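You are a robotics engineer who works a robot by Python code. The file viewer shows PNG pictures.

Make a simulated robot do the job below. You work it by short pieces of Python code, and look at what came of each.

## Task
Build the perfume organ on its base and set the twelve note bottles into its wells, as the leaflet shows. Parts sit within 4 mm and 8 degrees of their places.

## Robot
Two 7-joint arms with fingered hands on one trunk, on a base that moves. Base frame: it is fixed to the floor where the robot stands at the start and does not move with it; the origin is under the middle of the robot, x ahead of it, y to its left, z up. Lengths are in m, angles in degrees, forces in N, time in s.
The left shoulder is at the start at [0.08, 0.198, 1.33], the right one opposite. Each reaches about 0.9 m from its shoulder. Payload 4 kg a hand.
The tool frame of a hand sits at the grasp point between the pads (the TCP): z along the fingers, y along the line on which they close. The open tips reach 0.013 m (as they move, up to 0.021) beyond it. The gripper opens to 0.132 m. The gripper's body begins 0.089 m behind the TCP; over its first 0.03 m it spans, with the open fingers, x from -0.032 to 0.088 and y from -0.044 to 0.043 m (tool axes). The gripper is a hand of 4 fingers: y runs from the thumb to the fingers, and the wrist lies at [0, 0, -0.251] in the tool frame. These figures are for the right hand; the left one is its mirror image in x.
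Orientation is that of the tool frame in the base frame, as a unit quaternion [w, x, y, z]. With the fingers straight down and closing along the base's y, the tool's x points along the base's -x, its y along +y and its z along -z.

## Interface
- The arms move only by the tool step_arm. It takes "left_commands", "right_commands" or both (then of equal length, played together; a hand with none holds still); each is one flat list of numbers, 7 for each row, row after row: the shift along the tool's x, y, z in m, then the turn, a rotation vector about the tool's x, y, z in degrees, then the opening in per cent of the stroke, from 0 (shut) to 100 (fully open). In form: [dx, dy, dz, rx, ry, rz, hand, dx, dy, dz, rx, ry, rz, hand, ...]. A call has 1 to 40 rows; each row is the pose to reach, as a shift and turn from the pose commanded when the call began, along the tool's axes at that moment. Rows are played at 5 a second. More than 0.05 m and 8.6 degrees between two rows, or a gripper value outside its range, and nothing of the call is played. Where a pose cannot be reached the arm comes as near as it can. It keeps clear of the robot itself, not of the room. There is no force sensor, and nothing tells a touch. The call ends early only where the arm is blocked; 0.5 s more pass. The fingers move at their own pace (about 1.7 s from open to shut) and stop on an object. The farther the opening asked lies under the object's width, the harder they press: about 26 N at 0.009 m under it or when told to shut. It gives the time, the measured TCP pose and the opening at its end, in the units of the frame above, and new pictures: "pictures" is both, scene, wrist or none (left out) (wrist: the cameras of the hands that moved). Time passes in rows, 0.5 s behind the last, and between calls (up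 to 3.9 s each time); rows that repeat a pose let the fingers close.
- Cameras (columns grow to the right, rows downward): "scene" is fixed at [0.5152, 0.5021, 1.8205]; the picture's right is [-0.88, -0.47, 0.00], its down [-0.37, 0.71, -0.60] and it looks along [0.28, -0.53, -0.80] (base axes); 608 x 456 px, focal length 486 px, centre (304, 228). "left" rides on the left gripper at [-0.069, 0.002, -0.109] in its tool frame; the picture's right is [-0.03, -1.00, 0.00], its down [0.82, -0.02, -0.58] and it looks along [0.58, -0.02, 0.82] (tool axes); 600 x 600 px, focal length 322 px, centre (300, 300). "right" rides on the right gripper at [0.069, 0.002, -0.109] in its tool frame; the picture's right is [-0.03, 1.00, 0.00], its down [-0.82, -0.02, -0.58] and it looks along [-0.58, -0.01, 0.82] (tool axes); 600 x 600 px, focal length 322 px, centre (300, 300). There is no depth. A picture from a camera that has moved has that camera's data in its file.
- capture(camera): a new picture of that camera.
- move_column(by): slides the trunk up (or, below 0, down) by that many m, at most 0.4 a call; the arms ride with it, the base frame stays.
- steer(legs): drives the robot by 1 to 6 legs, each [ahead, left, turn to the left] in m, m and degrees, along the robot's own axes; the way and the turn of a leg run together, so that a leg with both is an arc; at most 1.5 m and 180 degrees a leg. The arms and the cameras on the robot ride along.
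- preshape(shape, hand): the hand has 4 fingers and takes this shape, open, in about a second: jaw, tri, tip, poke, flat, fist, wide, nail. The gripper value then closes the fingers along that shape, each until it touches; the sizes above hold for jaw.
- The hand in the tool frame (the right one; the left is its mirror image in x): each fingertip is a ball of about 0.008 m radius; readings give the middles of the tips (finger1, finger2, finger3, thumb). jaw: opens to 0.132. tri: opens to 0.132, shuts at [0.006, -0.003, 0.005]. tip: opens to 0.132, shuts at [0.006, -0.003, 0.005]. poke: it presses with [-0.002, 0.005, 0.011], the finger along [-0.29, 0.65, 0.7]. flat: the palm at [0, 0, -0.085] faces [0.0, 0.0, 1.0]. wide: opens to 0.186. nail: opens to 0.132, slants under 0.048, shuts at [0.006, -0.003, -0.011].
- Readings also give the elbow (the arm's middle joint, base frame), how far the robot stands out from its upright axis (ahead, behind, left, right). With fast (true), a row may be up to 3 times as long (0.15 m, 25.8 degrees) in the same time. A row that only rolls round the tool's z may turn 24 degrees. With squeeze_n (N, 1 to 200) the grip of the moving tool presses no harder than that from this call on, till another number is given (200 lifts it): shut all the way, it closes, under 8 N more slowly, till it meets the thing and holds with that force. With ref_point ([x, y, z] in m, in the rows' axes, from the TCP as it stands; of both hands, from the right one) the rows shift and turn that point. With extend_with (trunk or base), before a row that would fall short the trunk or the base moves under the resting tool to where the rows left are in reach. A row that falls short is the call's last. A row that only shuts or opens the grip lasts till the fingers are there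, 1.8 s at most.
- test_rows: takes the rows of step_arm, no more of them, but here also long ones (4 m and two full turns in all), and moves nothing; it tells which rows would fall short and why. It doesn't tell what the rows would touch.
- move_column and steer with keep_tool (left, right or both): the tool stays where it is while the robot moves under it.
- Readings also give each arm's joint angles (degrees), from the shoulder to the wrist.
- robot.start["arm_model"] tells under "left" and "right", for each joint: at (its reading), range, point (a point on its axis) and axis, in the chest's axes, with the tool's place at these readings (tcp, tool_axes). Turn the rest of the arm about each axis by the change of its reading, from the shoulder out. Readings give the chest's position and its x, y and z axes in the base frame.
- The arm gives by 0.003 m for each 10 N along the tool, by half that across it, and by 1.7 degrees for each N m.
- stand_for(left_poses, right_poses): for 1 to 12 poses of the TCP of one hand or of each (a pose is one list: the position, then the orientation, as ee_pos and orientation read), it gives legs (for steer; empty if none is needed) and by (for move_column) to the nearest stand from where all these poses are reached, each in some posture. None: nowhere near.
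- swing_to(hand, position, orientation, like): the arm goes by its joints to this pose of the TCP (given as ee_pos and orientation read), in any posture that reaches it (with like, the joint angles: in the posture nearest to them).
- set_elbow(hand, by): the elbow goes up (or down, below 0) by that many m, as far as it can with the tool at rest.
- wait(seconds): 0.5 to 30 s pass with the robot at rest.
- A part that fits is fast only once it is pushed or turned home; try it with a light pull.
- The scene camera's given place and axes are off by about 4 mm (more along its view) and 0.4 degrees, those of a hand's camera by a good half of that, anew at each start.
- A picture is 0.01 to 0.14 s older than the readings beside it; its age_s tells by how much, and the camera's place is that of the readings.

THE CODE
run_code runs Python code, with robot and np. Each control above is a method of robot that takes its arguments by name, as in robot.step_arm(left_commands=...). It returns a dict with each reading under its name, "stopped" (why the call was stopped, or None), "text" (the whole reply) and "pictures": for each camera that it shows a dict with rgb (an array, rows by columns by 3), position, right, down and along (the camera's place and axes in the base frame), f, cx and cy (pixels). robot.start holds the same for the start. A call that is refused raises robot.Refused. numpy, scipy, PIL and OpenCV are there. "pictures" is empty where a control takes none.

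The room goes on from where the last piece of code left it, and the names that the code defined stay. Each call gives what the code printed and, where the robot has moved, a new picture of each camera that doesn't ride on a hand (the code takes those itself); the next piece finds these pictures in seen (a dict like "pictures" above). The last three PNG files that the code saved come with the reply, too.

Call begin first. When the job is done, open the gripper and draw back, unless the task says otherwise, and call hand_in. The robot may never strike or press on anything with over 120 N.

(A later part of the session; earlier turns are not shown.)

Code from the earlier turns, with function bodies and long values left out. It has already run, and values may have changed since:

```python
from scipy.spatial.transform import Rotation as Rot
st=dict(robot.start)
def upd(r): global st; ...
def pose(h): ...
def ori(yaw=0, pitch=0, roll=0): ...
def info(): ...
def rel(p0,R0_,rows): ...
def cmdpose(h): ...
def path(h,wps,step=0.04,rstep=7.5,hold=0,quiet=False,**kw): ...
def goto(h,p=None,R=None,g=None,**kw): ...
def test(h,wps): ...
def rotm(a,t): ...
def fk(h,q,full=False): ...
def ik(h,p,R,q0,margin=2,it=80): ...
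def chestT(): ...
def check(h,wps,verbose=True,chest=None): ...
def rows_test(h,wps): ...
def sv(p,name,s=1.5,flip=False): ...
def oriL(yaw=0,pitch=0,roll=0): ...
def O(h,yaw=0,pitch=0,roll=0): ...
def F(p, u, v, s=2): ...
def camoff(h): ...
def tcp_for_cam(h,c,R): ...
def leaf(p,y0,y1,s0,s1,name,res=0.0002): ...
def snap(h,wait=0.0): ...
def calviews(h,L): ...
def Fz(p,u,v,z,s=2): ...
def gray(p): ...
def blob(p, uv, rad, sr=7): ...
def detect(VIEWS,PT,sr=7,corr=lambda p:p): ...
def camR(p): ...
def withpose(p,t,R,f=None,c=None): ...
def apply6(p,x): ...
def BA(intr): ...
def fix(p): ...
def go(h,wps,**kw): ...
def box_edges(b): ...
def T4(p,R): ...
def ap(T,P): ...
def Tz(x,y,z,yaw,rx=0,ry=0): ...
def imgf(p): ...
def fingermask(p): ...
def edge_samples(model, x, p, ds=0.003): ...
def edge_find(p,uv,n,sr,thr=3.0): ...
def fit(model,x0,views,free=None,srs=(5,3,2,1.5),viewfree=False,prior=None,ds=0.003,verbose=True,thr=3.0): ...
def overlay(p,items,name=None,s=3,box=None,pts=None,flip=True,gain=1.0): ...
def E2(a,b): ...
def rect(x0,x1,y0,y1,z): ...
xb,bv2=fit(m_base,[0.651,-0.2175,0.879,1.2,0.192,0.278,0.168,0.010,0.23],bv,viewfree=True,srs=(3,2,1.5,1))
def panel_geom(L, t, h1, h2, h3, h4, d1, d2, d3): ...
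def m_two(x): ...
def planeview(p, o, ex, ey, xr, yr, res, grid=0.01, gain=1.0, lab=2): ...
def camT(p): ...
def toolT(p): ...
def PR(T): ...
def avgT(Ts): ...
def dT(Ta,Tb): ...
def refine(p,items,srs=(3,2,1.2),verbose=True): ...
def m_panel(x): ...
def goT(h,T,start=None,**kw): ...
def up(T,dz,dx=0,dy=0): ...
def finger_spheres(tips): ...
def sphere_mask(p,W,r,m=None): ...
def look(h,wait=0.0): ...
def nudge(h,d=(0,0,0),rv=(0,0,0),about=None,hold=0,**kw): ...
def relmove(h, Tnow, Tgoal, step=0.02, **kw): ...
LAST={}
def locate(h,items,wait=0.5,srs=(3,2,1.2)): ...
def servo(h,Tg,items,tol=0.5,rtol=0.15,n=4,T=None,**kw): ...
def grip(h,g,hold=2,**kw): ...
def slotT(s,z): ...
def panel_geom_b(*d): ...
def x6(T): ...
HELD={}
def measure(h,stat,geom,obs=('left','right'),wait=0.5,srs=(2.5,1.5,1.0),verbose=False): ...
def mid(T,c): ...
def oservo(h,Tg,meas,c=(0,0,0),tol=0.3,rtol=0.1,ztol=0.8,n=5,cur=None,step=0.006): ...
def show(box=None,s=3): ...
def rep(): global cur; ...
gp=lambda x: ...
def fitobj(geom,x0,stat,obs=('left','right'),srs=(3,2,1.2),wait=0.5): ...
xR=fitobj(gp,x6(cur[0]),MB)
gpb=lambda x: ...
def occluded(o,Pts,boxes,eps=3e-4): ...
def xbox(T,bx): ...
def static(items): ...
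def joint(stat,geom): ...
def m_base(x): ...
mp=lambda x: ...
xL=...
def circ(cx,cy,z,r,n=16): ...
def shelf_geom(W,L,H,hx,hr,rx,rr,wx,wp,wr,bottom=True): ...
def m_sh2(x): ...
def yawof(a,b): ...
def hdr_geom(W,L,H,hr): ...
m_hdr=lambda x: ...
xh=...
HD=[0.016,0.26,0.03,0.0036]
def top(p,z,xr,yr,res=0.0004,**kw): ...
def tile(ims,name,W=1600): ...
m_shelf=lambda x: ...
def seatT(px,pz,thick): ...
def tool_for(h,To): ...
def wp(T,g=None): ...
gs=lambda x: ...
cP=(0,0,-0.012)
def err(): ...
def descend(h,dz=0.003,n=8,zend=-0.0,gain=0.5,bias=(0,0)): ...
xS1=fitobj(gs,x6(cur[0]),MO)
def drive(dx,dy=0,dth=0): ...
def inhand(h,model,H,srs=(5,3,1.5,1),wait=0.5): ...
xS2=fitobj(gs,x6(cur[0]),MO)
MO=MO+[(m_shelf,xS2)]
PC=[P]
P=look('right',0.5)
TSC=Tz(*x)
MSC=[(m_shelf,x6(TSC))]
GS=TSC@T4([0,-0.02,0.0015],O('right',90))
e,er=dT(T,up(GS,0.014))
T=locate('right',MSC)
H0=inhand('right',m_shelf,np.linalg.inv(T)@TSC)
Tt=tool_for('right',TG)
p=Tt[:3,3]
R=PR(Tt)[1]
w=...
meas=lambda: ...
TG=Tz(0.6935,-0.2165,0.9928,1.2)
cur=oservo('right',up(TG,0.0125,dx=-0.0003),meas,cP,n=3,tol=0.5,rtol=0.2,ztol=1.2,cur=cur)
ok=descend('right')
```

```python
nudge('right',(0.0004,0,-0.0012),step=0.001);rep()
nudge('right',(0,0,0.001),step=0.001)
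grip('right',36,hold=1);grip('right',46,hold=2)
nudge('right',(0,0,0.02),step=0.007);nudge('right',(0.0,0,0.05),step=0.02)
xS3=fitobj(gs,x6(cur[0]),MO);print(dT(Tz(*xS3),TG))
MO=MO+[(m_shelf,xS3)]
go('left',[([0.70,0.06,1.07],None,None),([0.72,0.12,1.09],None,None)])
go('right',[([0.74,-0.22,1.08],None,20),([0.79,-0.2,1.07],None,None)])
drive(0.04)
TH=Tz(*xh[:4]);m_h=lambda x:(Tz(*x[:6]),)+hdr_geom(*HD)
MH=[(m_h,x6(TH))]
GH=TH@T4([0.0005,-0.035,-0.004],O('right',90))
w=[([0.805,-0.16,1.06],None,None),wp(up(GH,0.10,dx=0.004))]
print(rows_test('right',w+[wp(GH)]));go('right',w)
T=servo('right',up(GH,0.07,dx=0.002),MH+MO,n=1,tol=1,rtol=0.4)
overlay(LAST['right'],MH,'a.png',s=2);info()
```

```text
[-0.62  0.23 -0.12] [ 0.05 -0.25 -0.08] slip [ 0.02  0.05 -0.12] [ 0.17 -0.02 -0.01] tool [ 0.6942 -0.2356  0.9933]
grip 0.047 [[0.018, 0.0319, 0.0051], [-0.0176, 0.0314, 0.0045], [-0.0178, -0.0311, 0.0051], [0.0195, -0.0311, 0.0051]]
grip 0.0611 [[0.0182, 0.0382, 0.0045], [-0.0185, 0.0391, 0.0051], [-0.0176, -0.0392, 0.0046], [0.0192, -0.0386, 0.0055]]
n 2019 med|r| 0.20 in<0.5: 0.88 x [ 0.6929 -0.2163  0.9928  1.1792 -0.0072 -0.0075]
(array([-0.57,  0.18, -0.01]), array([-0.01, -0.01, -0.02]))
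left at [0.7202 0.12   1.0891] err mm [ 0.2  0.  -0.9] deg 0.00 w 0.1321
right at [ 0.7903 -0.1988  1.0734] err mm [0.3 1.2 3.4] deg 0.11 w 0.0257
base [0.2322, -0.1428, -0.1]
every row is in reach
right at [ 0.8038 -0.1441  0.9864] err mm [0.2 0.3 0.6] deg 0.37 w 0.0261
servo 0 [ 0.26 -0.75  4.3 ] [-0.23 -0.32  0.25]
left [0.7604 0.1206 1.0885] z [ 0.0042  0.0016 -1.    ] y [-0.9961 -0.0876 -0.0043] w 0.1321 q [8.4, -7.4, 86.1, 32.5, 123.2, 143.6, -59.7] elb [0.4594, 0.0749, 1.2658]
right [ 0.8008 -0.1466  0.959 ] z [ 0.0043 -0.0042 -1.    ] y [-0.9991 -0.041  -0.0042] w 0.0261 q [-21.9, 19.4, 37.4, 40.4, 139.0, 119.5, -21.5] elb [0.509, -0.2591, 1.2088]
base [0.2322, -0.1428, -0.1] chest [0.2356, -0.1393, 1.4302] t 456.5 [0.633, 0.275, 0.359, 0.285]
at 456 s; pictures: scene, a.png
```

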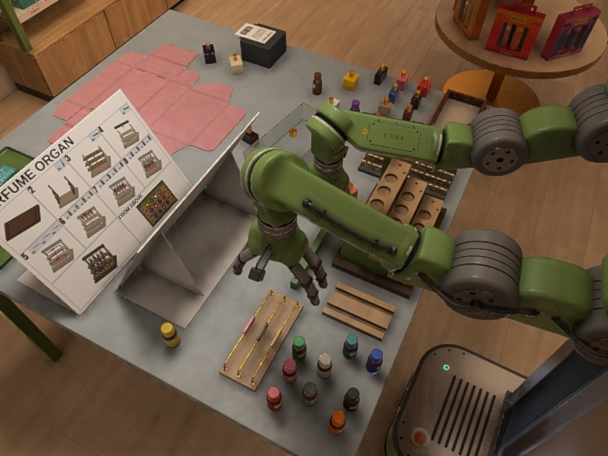

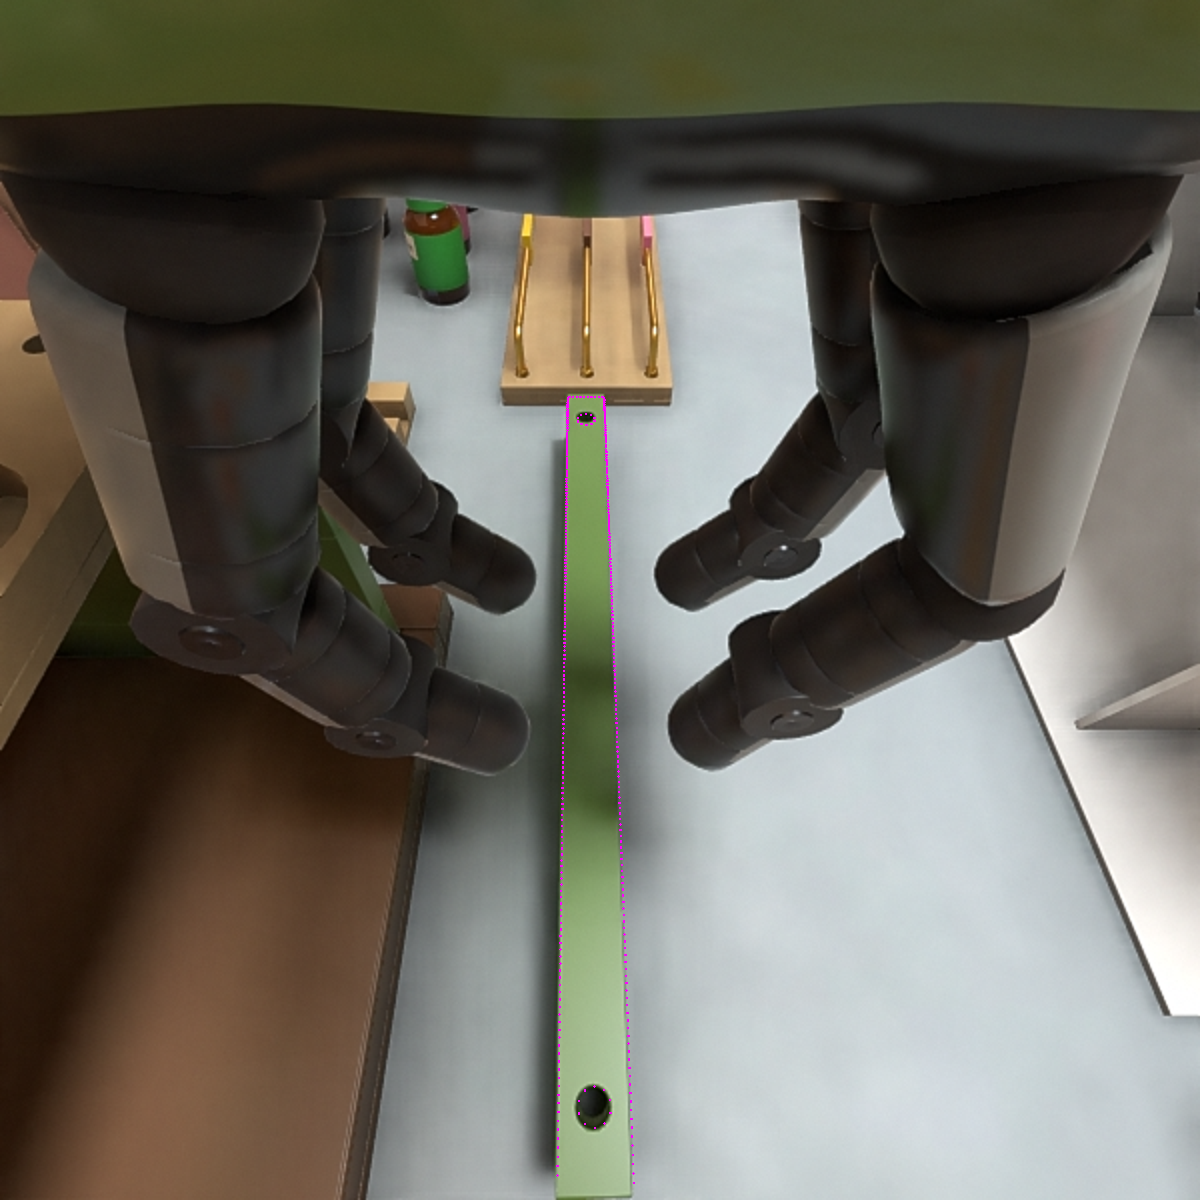

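```python
relmove('right',T,up(GH,0.025),step=0.015);T=locate('right',MH+MO);print(dT(T,up(GH,0.025)))
Q=look('left');sv(Q,'b.png',1.5,True)
relmove('right',T,GH,step=0.006);T=locate('right',MH+MO);print(dT(T,GH),st['right_ee_pos'])
overlay(LAST['right'],MH,'a.png',s=2);info()
```

```text
(array([ 0.1 , -0.31, -1.64]), array([ 0.15, -0.04, -0.18]))
(array([-0.42, -0.22, -0.29]), array([0.1 , 0.19, 0.36])) [0.7993, -0.1459, 0.885]
left [0.7603 0.1206 1.0885] z [ 0.0042  0.0016 -1.    ] y [-0.9961 -0.0876 -0.0043] w 0.1321 q [8.4, -7.4, 86.2, 32.5, 123.2, 143.6, -59.7] elb [0.4594, 0.0749, 1.2658]
right [ 0.7993 -0.1459  0.885 ] z [-0.0057  0.0027 -1.    ] y [-0.9991 -0.0424  0.0056] w 0.0261 q [-21.9, 24.8, 24.4, 37.1, 147.3, 104.3, -13.7] elb [0.5166, -0.2553, 1.1939]
base [0.2322, -0.1428, -0.1] chest [0.2355, -0.1393, 1.4302] t 459.9 [0.631, 0.275, 0.359, 0.285]
at 460 s; pictures: scene, b.png, a.png
```

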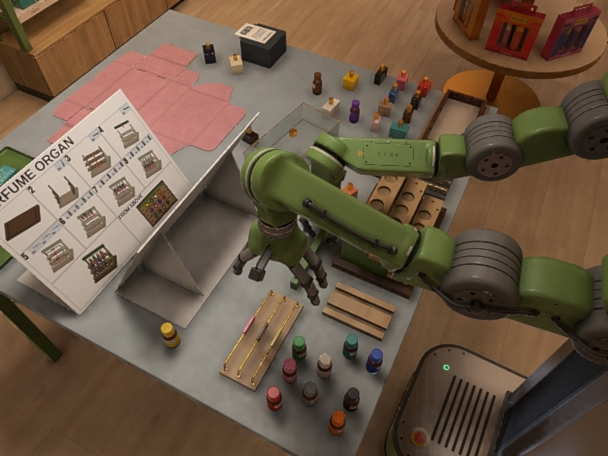

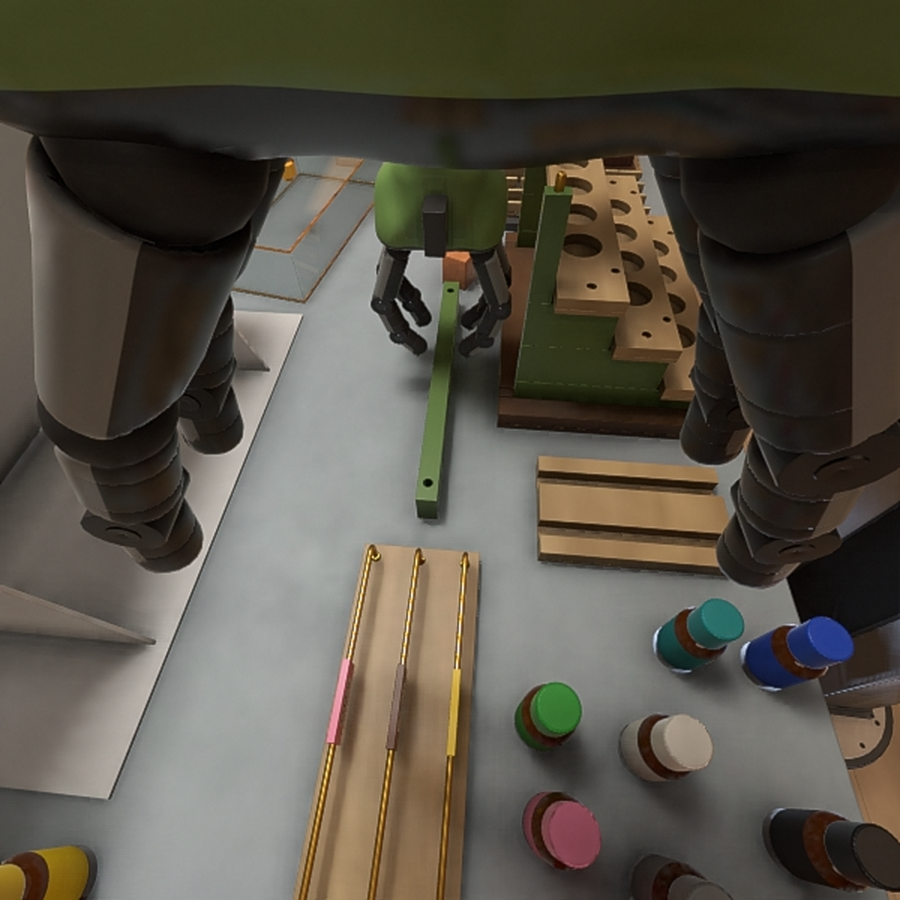

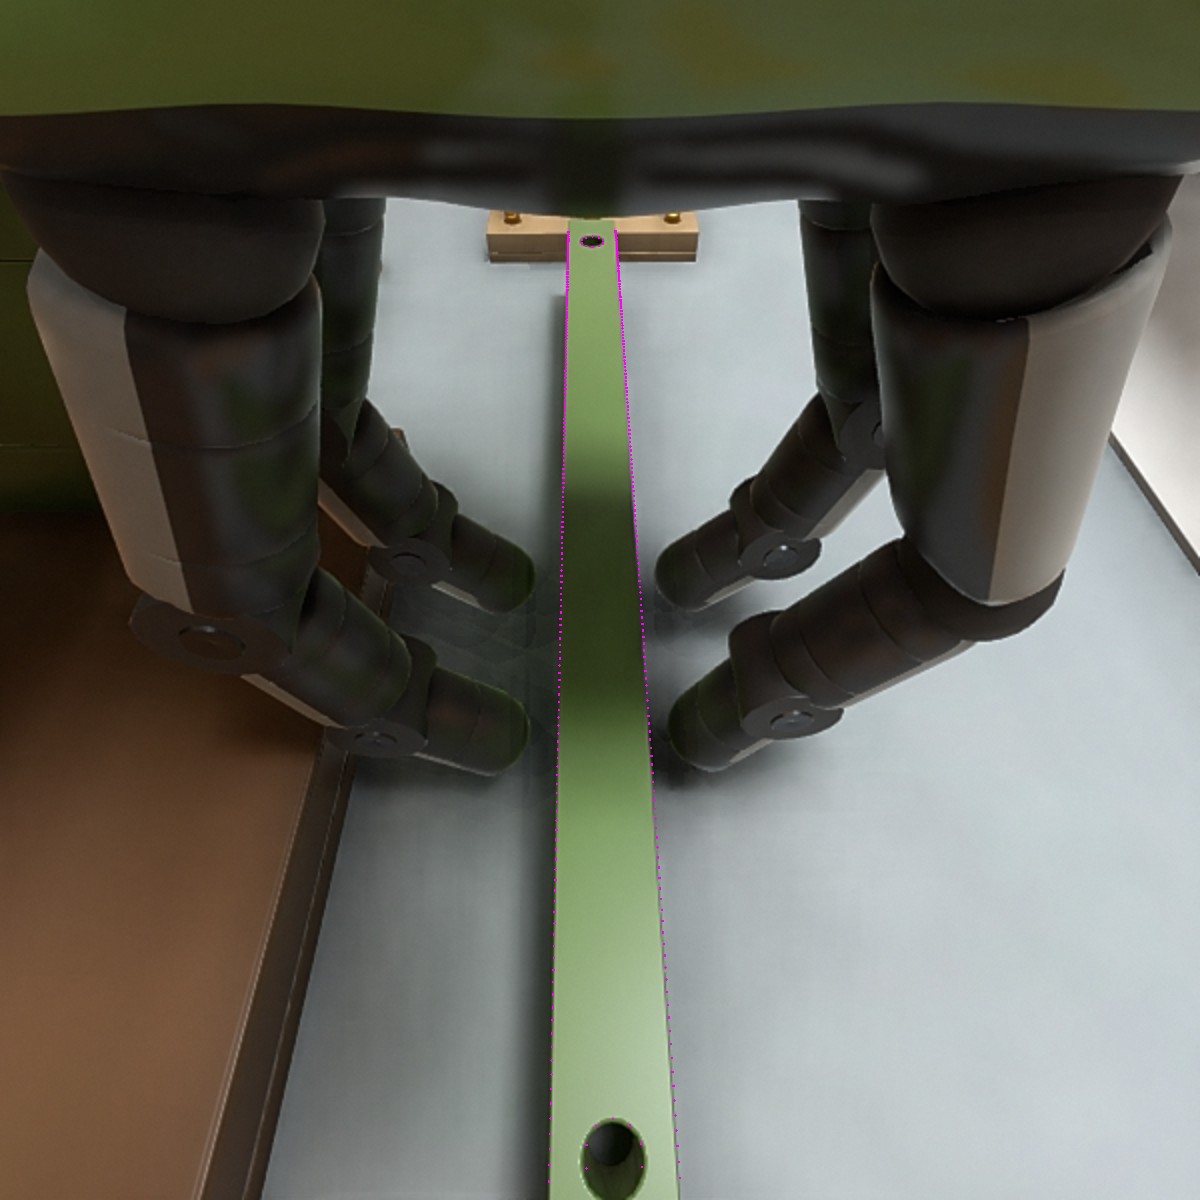

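```python
nudge('right',(0.0005,0,0),(0,0,-0.3),g=14,hold=1);grip('right',0)
H0=inhand('right',m_h,np.linalg.inv(T)@TH,srs=(3,1.5,1))
nudge('right',(0,0,0.012),step=0.003)
HELD['right']=inhand('right',m_h,H0,srs=(3,1.5,1))
TG=seatT(0.158,0.157,0.031);print(x6(TG))
Tt=tool_for('right',TG);p=Tt[:3,3];R=PR(Tt)[1]
p0,_=pose('right')
w=[([p0[0]+0.004,p0[1],0.96],None,None),([0.80,-0.2,1.05],None,None),([0.79,p[1],p[2]+0.03],R,None),([p[0],p[1],p[2]+0.025],None,None)]
print(rows_test('right',w));go('right',w,step=0.02)
w=[([0.76,0.06,1.13],O('left',-95,0),None),([0.76,0.0,1.135],O('left',-100,0),None)]
print(rows_test('left',w));go('left',w)
gh=lambda x:hdr_geom(*HD)
cP=(0,0,-0.03)
meas=lambda:measure('right',MO,gh,srs=(3,2,1.2),verbose=True)
rep();show(None,2);info()
```

```text
grip 0.0181 [[0.0178, 0.0125, 0.0028], [-0.0174, 0.013, 0.0032], [-0.0184, -0.0133, 0.0024], [0.0193, -0.0147, 0.0027]]
n 64 med|r| 0.34 in<0.5: 0.69 x [ 0.7979 -0.1105  0.8921  1.5562 -2.1188  8.5559]
in hand change [-0.2  -0.05 -2.74] [-8.41  1.95 -0.09] 0.0181
n 63 med|r| 0.40 in<0.5: 0.60 x [ 0.7975 -0.1093  0.9049  1.5115 -1.7396  9.2058]
in hand change [ 0.83 -0.12  0.33] [-0.7  -0.38  0.03] 0.0181
pin span 0.22879883380830468
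[ 0.7266 -0.2159  1.0873  1.1377  0.      0.    ]
every row is in reach
right at [ 0.7293 -0.2511  1.1043] err mm [ 1.1 -0.9 -0.3] deg 0.19 w 0.0181
every row is in reach
left at [0.7612 0.0001 1.1379] err mm [1.2 0.1 2.9] deg 0.21 w 0.1321
n 1843 med|r| 0.21 in<0.5: 0.81 x [ 0.7267 -0.2141  1.1128  1.1667 -0.3017 -0.4525]
[ 0.35  1.68 25.51] [-0.29 -0.46  0.03] slip [-0.88 -0.32 -1.3 ] [ 0.37  0.31 -0.07] tool [ 0.7283 -0.2492  1.1038]
left [0.7613 0.0001 1.1378] z [ 0.0002  0.0028 -1.    ] y [-0.9844  0.176   0.0002] w 0.1321 q [-7.0, -3.9, 90.6, 29.2, 112.9, 156.0, -69.7] elb [0.4699, 0.0398, 1.2889]
right [ 0.7294 -0.2511  1.1043] z [ 0.1548  0.0329 -0.9874] y [-0.9876 -0.0216 -0.1555] w 0.0181 q [-12.2, -20.7, 82.0, 60.1, 120.9, 146.8, -48.7] elb [0.4133, -0.3149, 1.2229]
base [0.2322, -0.1428, -0.1] chest [0.2349, -0.1392, 1.4315] t 470.2 [0.616, 0.275, 0.275, 0.278]
at 470 s; pictures: scene, a.png
```

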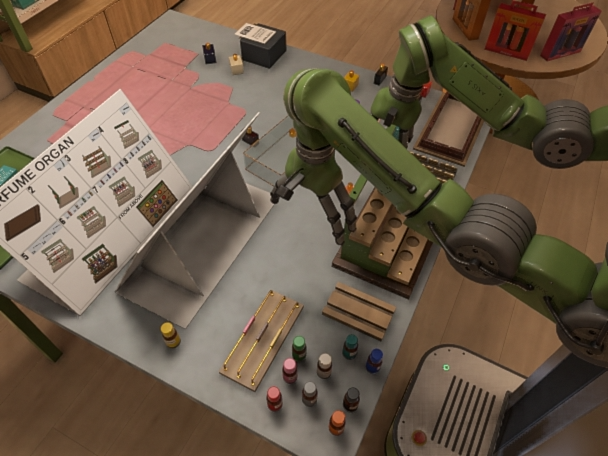

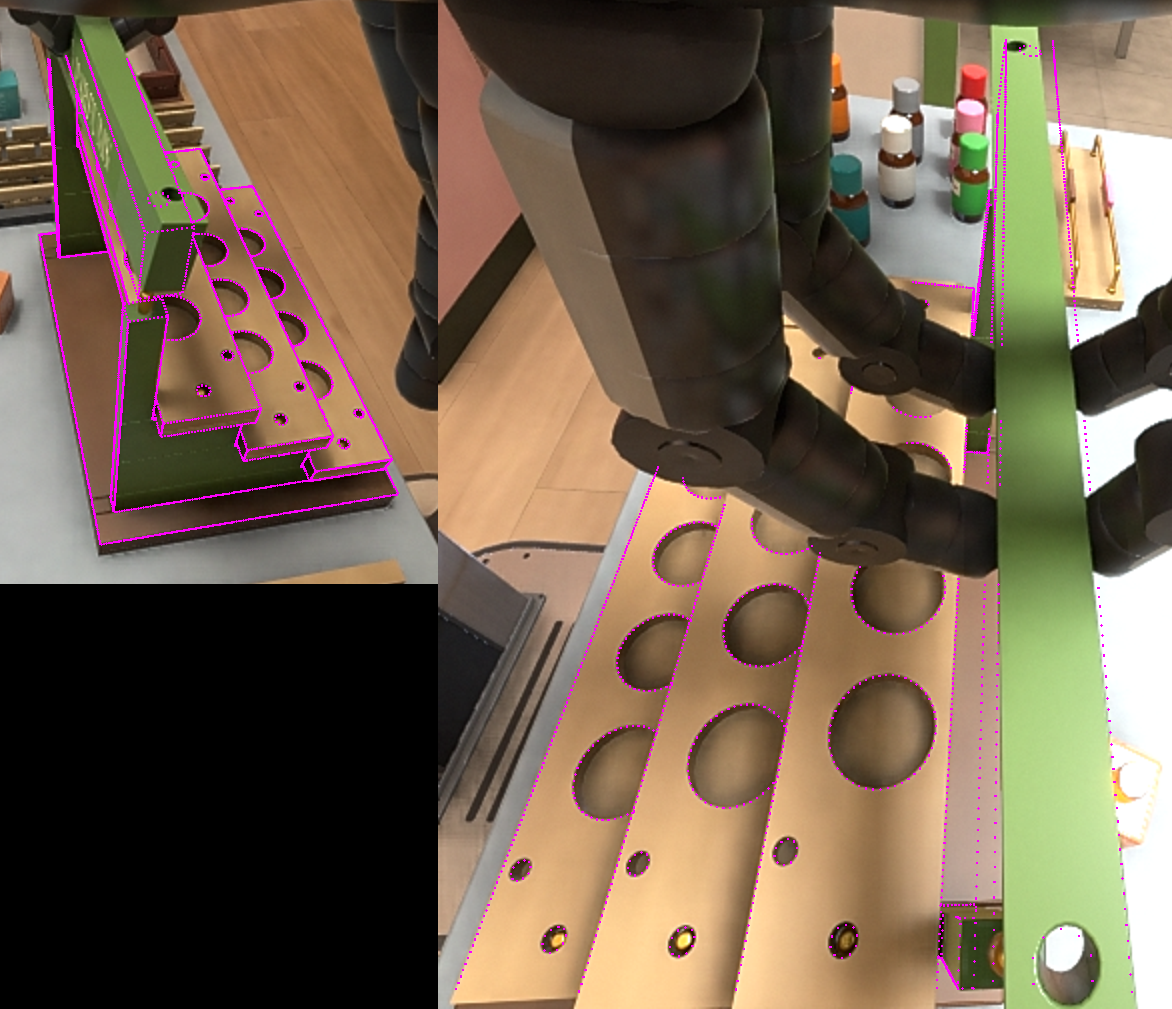

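```python
HELD['right']=np.linalg.inv(T)@TH;HELD['right'][1,3]=0
goT('right',tool_for('right',up(TG,0.028)),step=0.01,rstep=3)
meas=lambda:measure('right',MO,gh,srs=(6,4,2.5,1.5,1),verbose=True)
rep();rep()
tile([overlay(LAST['left'],[LAST['m']],s=5,box=(230,260,400,480),gain=1.4),overlay(LAST['right'],[LAST['m']],s=3,box=(220,0,380,500),gain=1.0)],'a.png')
```

```text
right at [ 0.7259 -0.2509  1.1107] err mm [-1.6  0.2 -0.3] deg 0.16 w 0.0181
n 1712 med|r| 0.20 in<0.5: 0.87 x [ 0.7255 -0.2142  1.1198  1.1482 -3.1786  1.732 ]
[-1.93  0.05 32.6 ] [-3.21  1.67  0.06] slip [-0.25 -0.03 -5.48] [-1.88  3.04 -0.16] tool [ 0.7263 -0.2496  1.1101]
n 1903 med|r| 0.20 in<0.5: 0.88 x [ 0.724  -0.2151  1.1161  2.873  -0.027   0.0494]
[-2.57  0.78 28.8 ] [-0.03  0.05  1.74] slip [0.95 1.49 3.9 ] [ 1.6  -3.16 -1.67] tool [ 0.7263 -0.2496  1.1103]
at 472 s; pictures: scene, a.png
```

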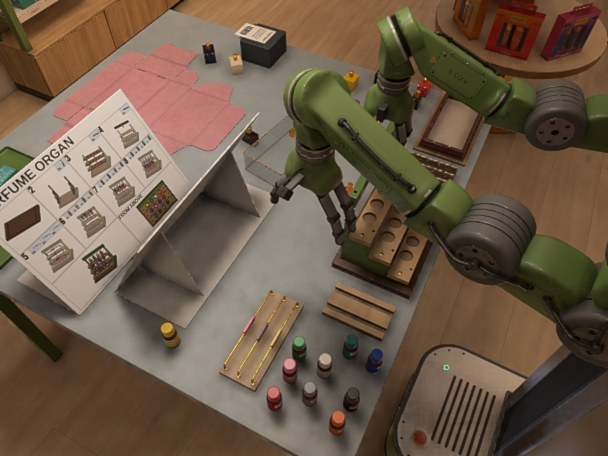

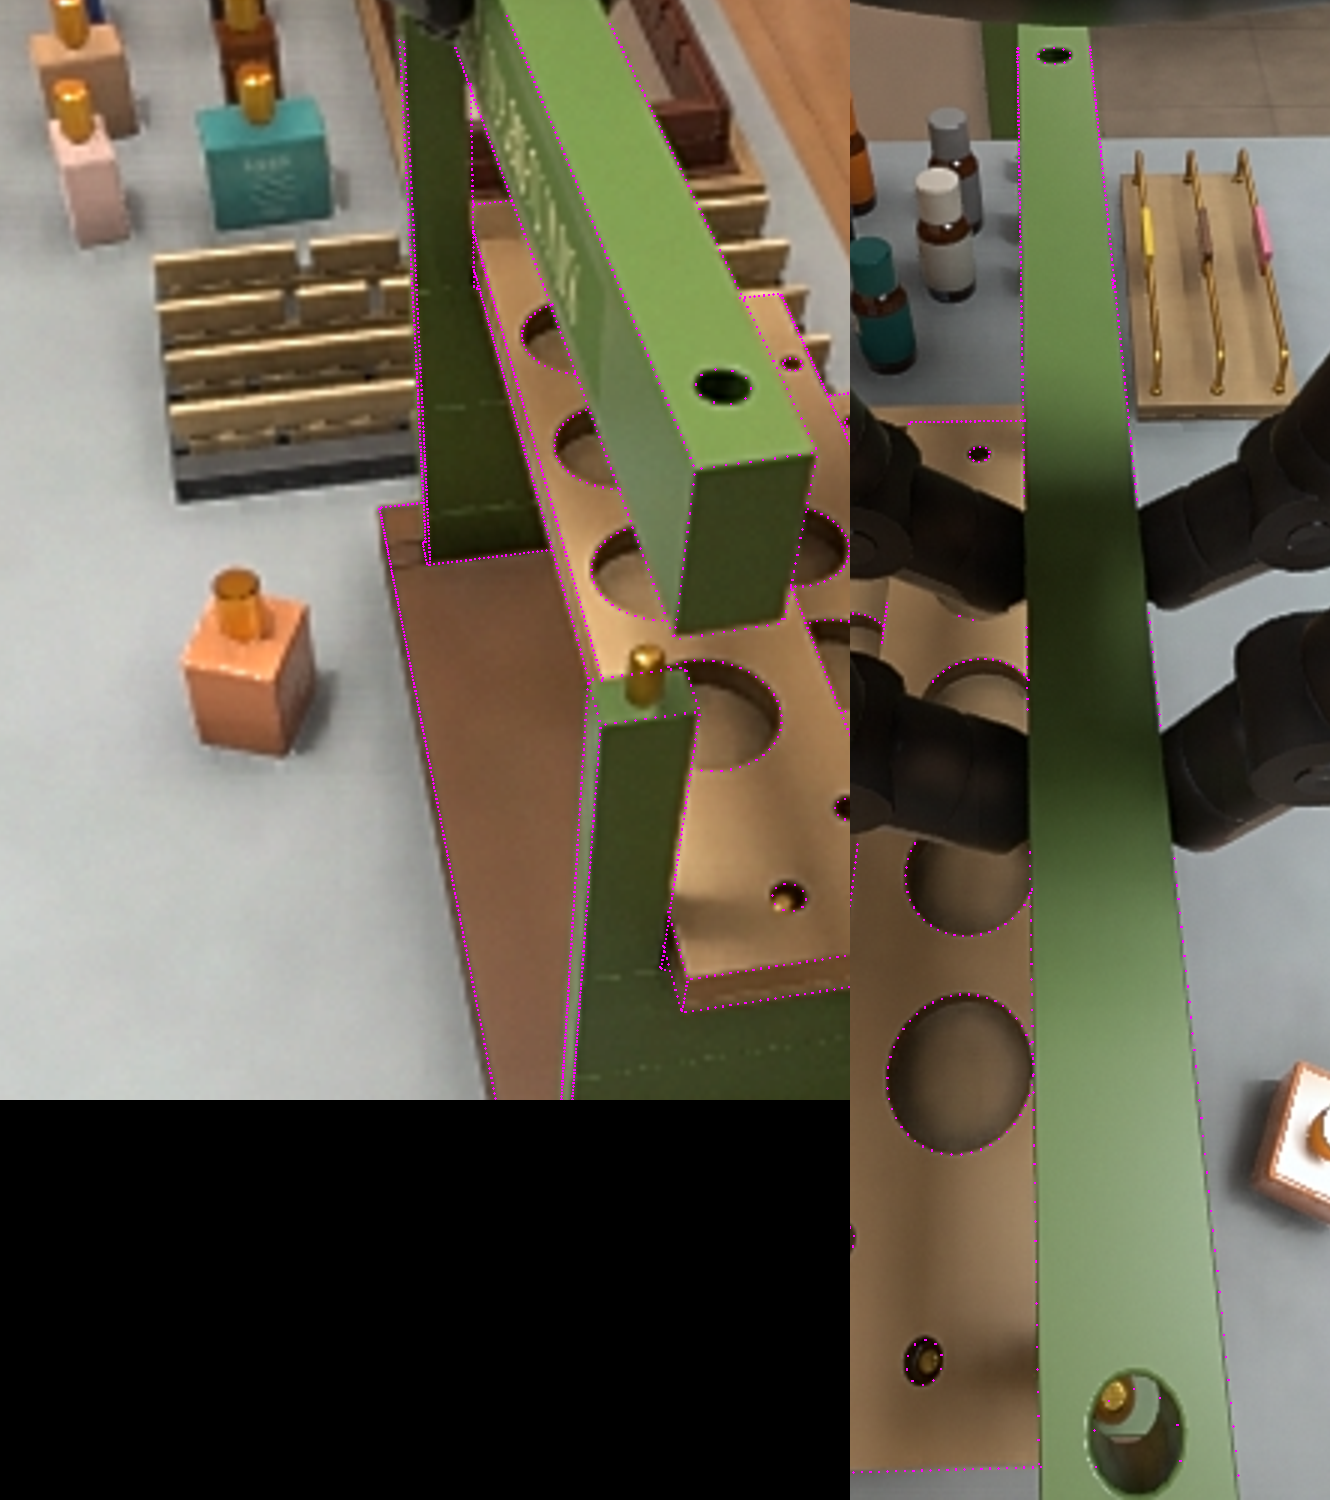

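```python
HX=x6(cur[0])
vs=[LAST['left'],LAST['right']]
others=[(m_base,xb),(m_shelf,xS1),(m_shelf,xS2),(m_shelf,xS3),(m_h,HX)]
xL2,_=fit(joint(others+[(m_panel,xR)],gp),xL,vs,srs=(2,1.2),prior=[5e-4,5e-4,5e-4,0.2,0.3,0.2])
xR2,_=fit(joint(others+[(m_panel,xL)],gp),xR,vs,srs=(2,1.2),prior=[5e-4,5e-4,5e-4,0.2,0.3,0.2])
for a,b in [(xL,xL2),(xR,xR2)]: print(ap(Tz(*a),[0.158,0,0.157]),ap(Tz(*b),[0.158,0,0.157]))
meas=lambda:measure('right',MO,gh,srs=(3,2,1.2))
TG=Tz(0.7262,-0.2157,1.0875,1.18)
cur=oservo('right',up(TG,0.014),meas,cP,n=4,tol=0.5,rtol=0.2,ztol=1.2,cur=cur)
def showH(): tile([overlay(LAST['left'],[LAST['m']],s=7,box=(230,290,330,410),gain=1.4),overlay(LAST['right'],[LAST['m']],s=7,box=(250,0,350,120),gain=1.0)],'a.png')
showH()
```

```text
n 1948 med|r| 0.20 in<0.5: 0.86 x [ 0.5664 -0.1046  0.8991  1.2176  0.0032  0.0318]
n 1944 med|r| 0.20 in<0.5: 0.86 x [ 0.5706 -0.3345  0.8996  1.3753 -0.102   0.1   ]
[ 0.7243 -0.1015  1.0561] [ 0.7244 -0.1013  1.056 ]
[ 0.7289 -0.3303  1.0564] [ 0.7288 -0.3304  1.0563]
   0 [-2.19  0.59 14.55] [-0.03  0.05  1.69] slip [0.95 1.49 3.9 ] [ 1.6  -3.16 -1.67]
   1 [0.12 1.49 0.5 ] [0.02 0.22 0.14] slip [-0.17 -0.03  0.18] [-0.39  0.03  0.02]
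   2 [-0.65  0.29 -0.13] [0.13 0.13 0.11] slip [-0.12 -0.02  0.25] [ 0.06 -0.09 -0.  ]
   3 [-0.24 -0.02 -0.16] [0.2  0.06 0.12] slip [-0.04 -0.    0.11] [ 0.06 -0.07 -0.01]
at 477 s; pictures: scene, a.png
```

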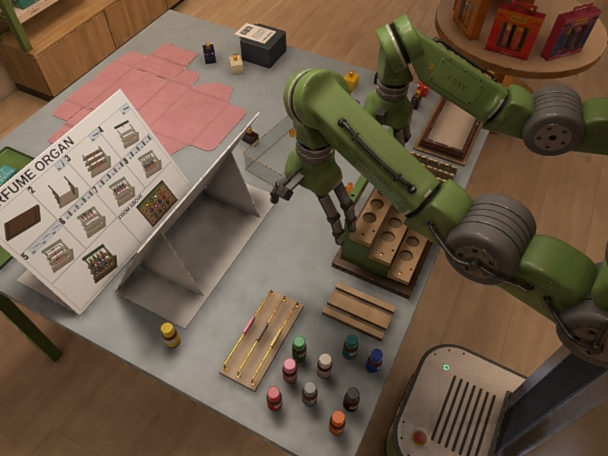

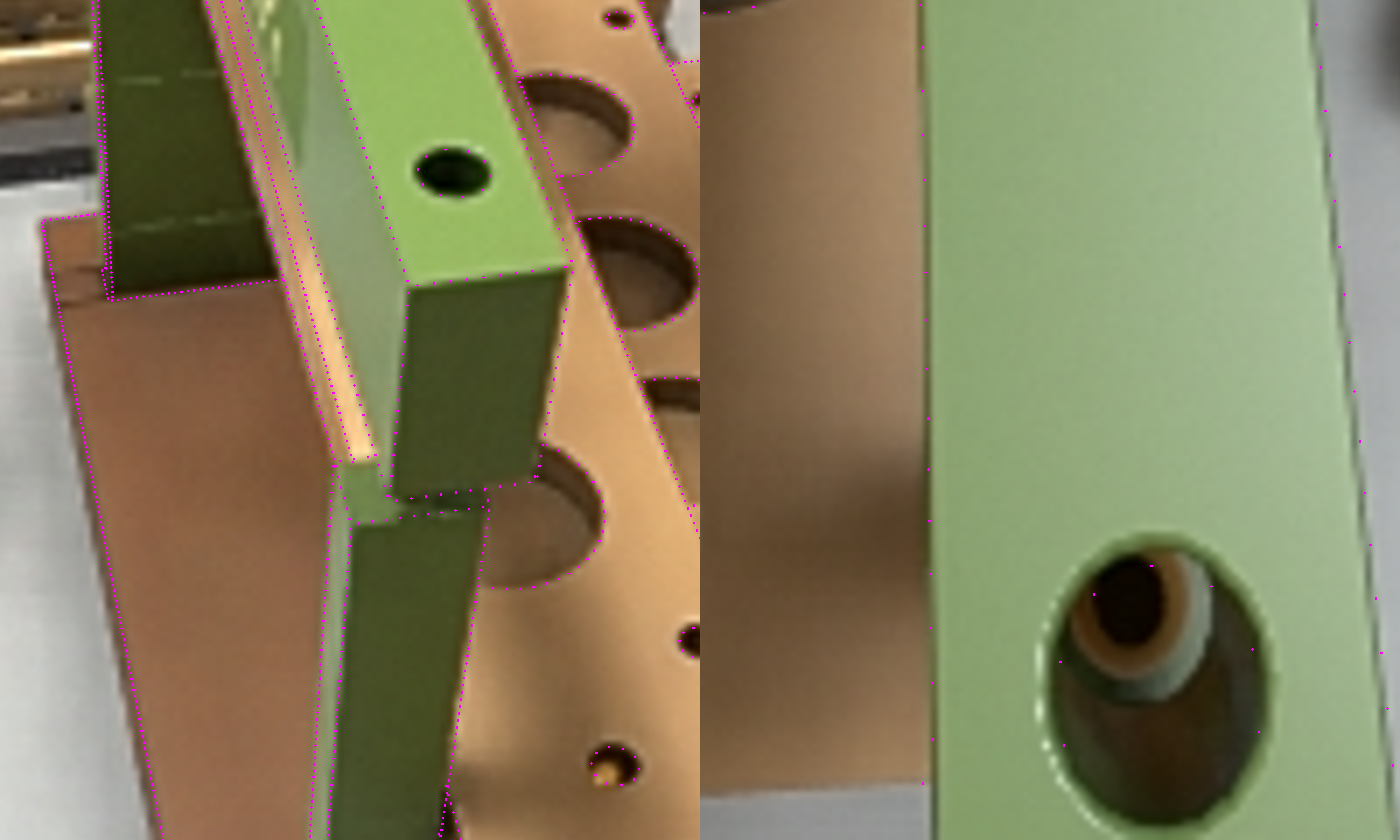

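```python
ok=descend('right',bias=(-0.3,0.1));print(ok)
showH()
```

```text
[ 0.1   0.23 10.67] [ 0.27  0.71 -0.35] slip [ 0.06 -0.05  0.24] [-0.56 -0.06 -0.03] tool [ 0.7276 -0.2504  1.0931]
[2.48 0.66 7.36] [ 0.52 -3.25 -0.34] slip [-0.53  0.04  0.34] [ 3.97 -0.35  0.  ] tool [ 0.728  -0.2506  1.0901]
not following
False
at 480 s; pictures: scene, a.png
```

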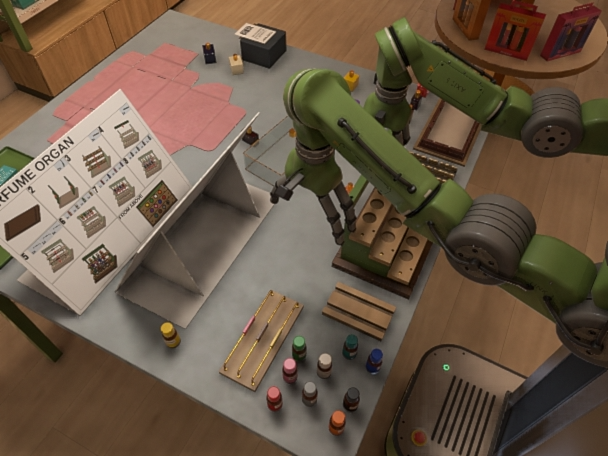

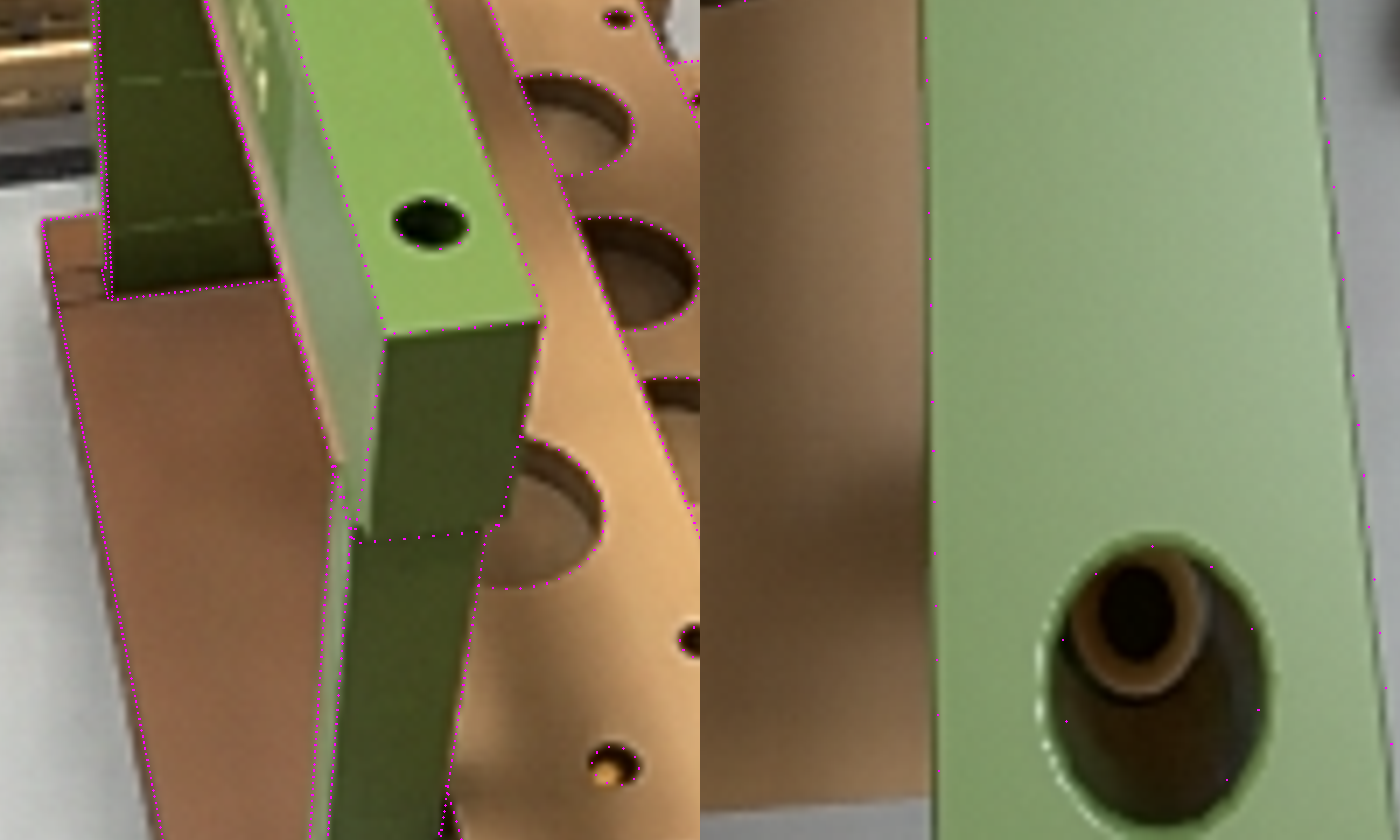

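```python
HH=HELD['right']@T4([0,0,0],Rot.from_euler('y',3.3,degrees=True));
def measH():
    vs=[refine(look(k,0.5 if k=='left' else 0),MO,srs=(5,3,1.5),verbose=False) for k in ('left','right')]
    m=joint(MO,gh);Tt=toolT(vs[1])
    x,vs=fit(m,x6(Tt@HH),vs,free=[0,1,2,3,4],viewfree=True,srs=(2.5,1.5,1),verbose=False)
    Tt=toolT(vs[1]);LAST['slip']=dT(np.linalg.inv(Tt)@Tz(*x),HH);LAST['left'],LAST['right']=vs;LAST['m']=(m,x)
    return Tz(*x),Tt
meas=measH;rep()
ok=descend('right',bias=(0,0.1));print(ok)
showH()
```

```text
[0.71 0.6  7.51] [ 0.37  0.06 -0.32] slip [-0.01 -0.01 -0.21] [-0.01  0.11 -0.  ] tool [ 0.7279 -0.2506  1.0901]
[-0.2   0.37  4.03] [0.38 0.16 0.15] slip [ 0.19 -0.   -0.23] [-0.02  0.05  0.  ] tool [ 0.7274 -0.2507  1.0866]
[-0.36  0.29  1.16] [0.34 0.19 0.12] slip [ 0.13 -0.01 -0.38] [-0.03  0.14  0.05] tool [ 0.7272 -0.2508  1.0836]
[ 0.08 -0.18 -0.58] [0.42 0.14 0.2 ] slip [ 0.23 -0.02 -0.11] [-0.01  0.02  0.  ] tool [ 0.7277 -0.2512  1.0821]
True
at 484 s; pictures: scene, a.png
```

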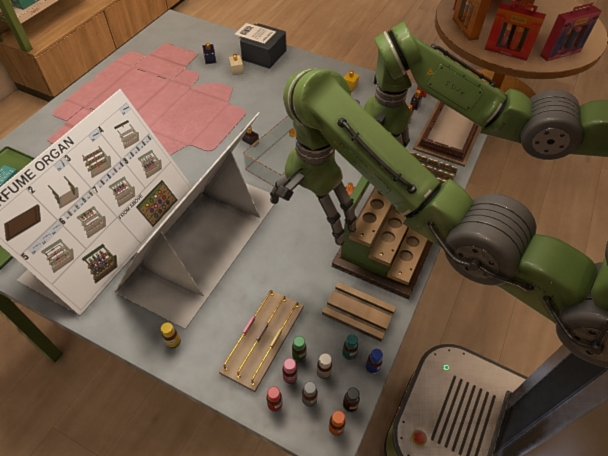

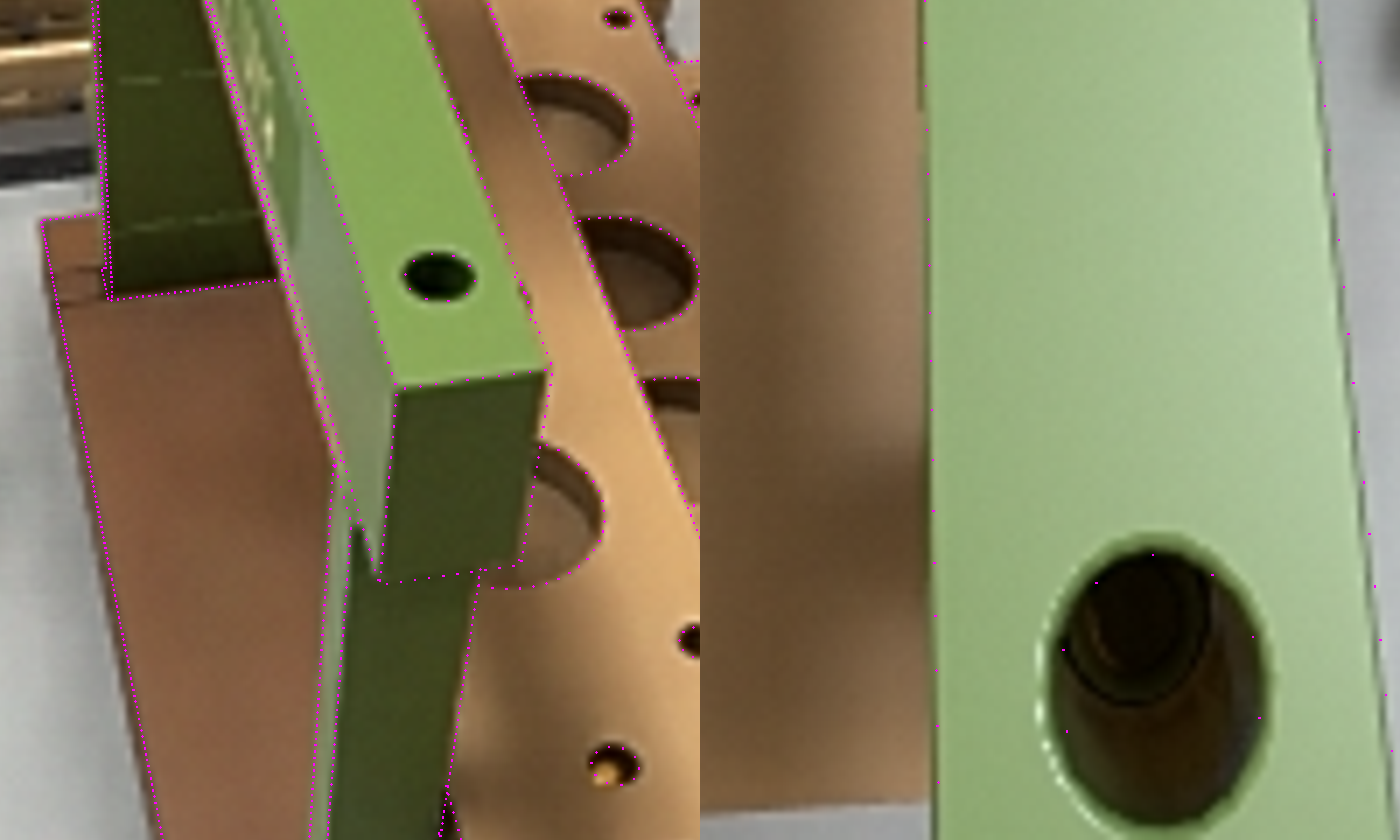

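```python
nudge('right',(0,0,-0.002),step=0.001);rep()
nudge('right',(0,0,0.001),step=0.001)
grip('right',12,hold=1);grip('right',24,hold=2)
nudge('right',(0,0,0.025),step=0.007);nudge('right',(0.03,-0.02,0.02),step=0.02)
vs=[refine(look(k,0.5 if k=='left' else 0),MO,srs=(5,3,1.5),verbose=False) for k in ('left','right')]
m=joint(MO,gh);xH,vs=fit(m,np.r_[x6(cur[0])[:4],0,0],vs,free=[0,1,2,3,4],viewfree=True,srs=(2.5,1.5,1))
MO=MO+[(m_h,xH)]
LAST['left'],LAST['right']=vs;LAST['m']=(m,xH);show(None,2);info()
```

```text
[ 0.02  0.4  -2.55] [0.44 0.1  0.13] slip [ 0.22 -0.03 -0.06] [-0.   -0.01  0.  ] tool [ 0.7275 -0.2506  1.0802]
grip 0.0179 [[0.0184, 0.0125, 0.0029], [-0.0176, 0.0139, 0.0042], [-0.0179, -0.0121, 0.0043], [0.0187, -0.0152, 0.0043]]
grip 0.0323 [[0.0188, 0.0224, 0.005], [-0.0183, 0.0234, 0.005], [-0.0183, -0.0232, 0.0044], [0.0185, -0.0233, 0.0055]]
n 2341 med|r| 0.22 in<0.5: 0.85 x [ 0.7265 -0.2155  1.0849  1.4535  0.4195  0.    ]
left [ 0.762  -0.0002  1.1392] z [ 0.0002  0.0028 -1.    ] y [-0.9844  0.176   0.0002] w 0.1321 q [-6.9, -3.8, 90.7, 29.1, 112.9, 156.0, -69.8] elb [0.4685, 0.0356, 1.2907]
right [ 0.7577 -0.2713  1.1259] z [ 0.  0. -1.] y [-1.      0.0014  0.    ] w 0.0326 q [-8.8, -4.5, 86.8, 33.9, 112.5, 156.6, -58.9] elb [0.4674, -0.3122, 1.2744]
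base [0.2322, -0.1428, -0.1] chest [0.235, -0.1399, 1.4307] t 491.0 [0.616, 0.275, 0.275, 0.275]
at 491 s; pictures: scene, a.png
```

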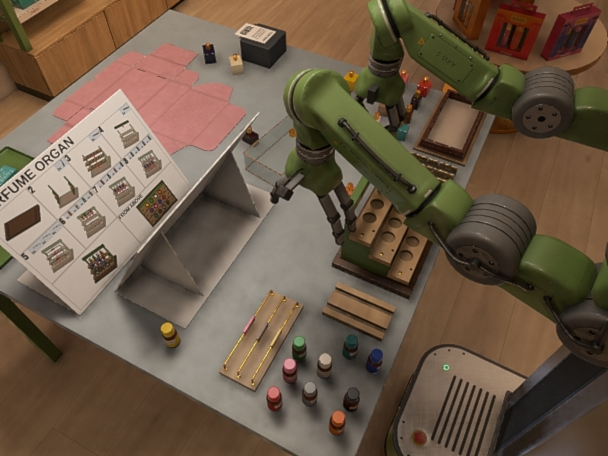

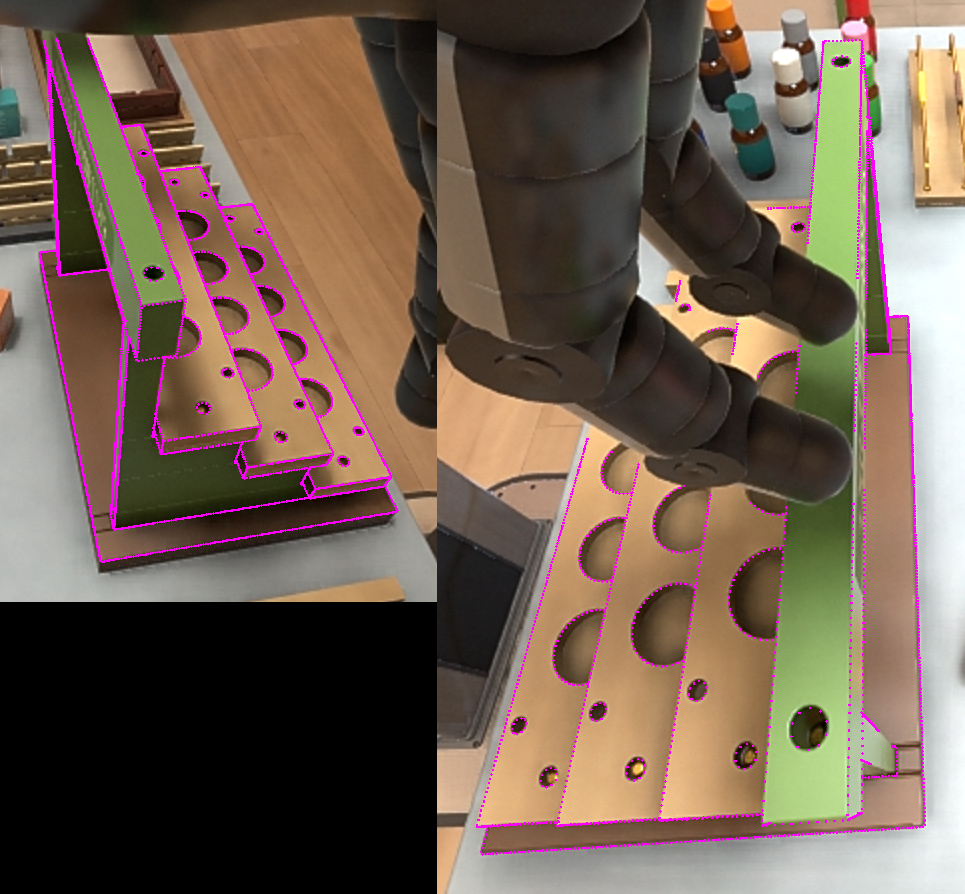

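```python
go('right',[([0.76,-0.42,1.13],O('right',60,0),None),([0.72,-0.48,1.08],None,100)])
w=[([0.74,0.05,1.13],O('left',-40,10),None),([0.64,0.0,1.11],O('left',-10,25),None),([0.62,-0.1,1.08],O('left',-10,42),None),([0.625,-0.19,1.07],O('left',-5,45),None)]
print(rows_test('left',w));go('left',w)
Q=refine(look('left',0.5),MO,srs=(5,3,1.5))
sv(Q,'a.png',2,True);info()
```

```text
right at [ 0.7172 -0.4821  1.081 ] err mm [-2.8 -2.1  1. ] deg 0.43 w 0.1129
every row is in reach
left at [ 0.6255 -0.1903  1.0682] err mm [ 0.5 -0.3 -1.8] deg 0.40 w 0.1321
n 1180 med|r| 0.26 in<0.5: 0.75 x [0.]
  cam shift [ 0.59 -0.23 -0.26] [-0.03  0.02 -0.03]
left [ 0.6252 -0.1902  1.0683] z [ 0.7029 -0.0597 -0.7087] y [-0.0814 -0.9967  0.0032] w 0.1321 q [-59.3, -23.8, 31.2, 115.0, 108.2, 112.1, 97.3] elb [0.3085, 0.0687, 1.1146]
right [ 0.7175 -0.4821  1.0813] z [ 0.001  -0.0017 -1.    ] y [-0.8624  0.5062 -0.0017] w 0.1321 q [18.9, -12.0, 82.8, 42.7, 118.6, 149.4, -50.3] elb [0.4363, -0.3837, 1.2436]
base [0.2322, -0.1428, -0.1] chest [0.2326, -0.1411, 1.4294] t 498.4 [0.574, 0.275, 0.337, 0.424]
at 498 s; pictures: scene, a.png
```

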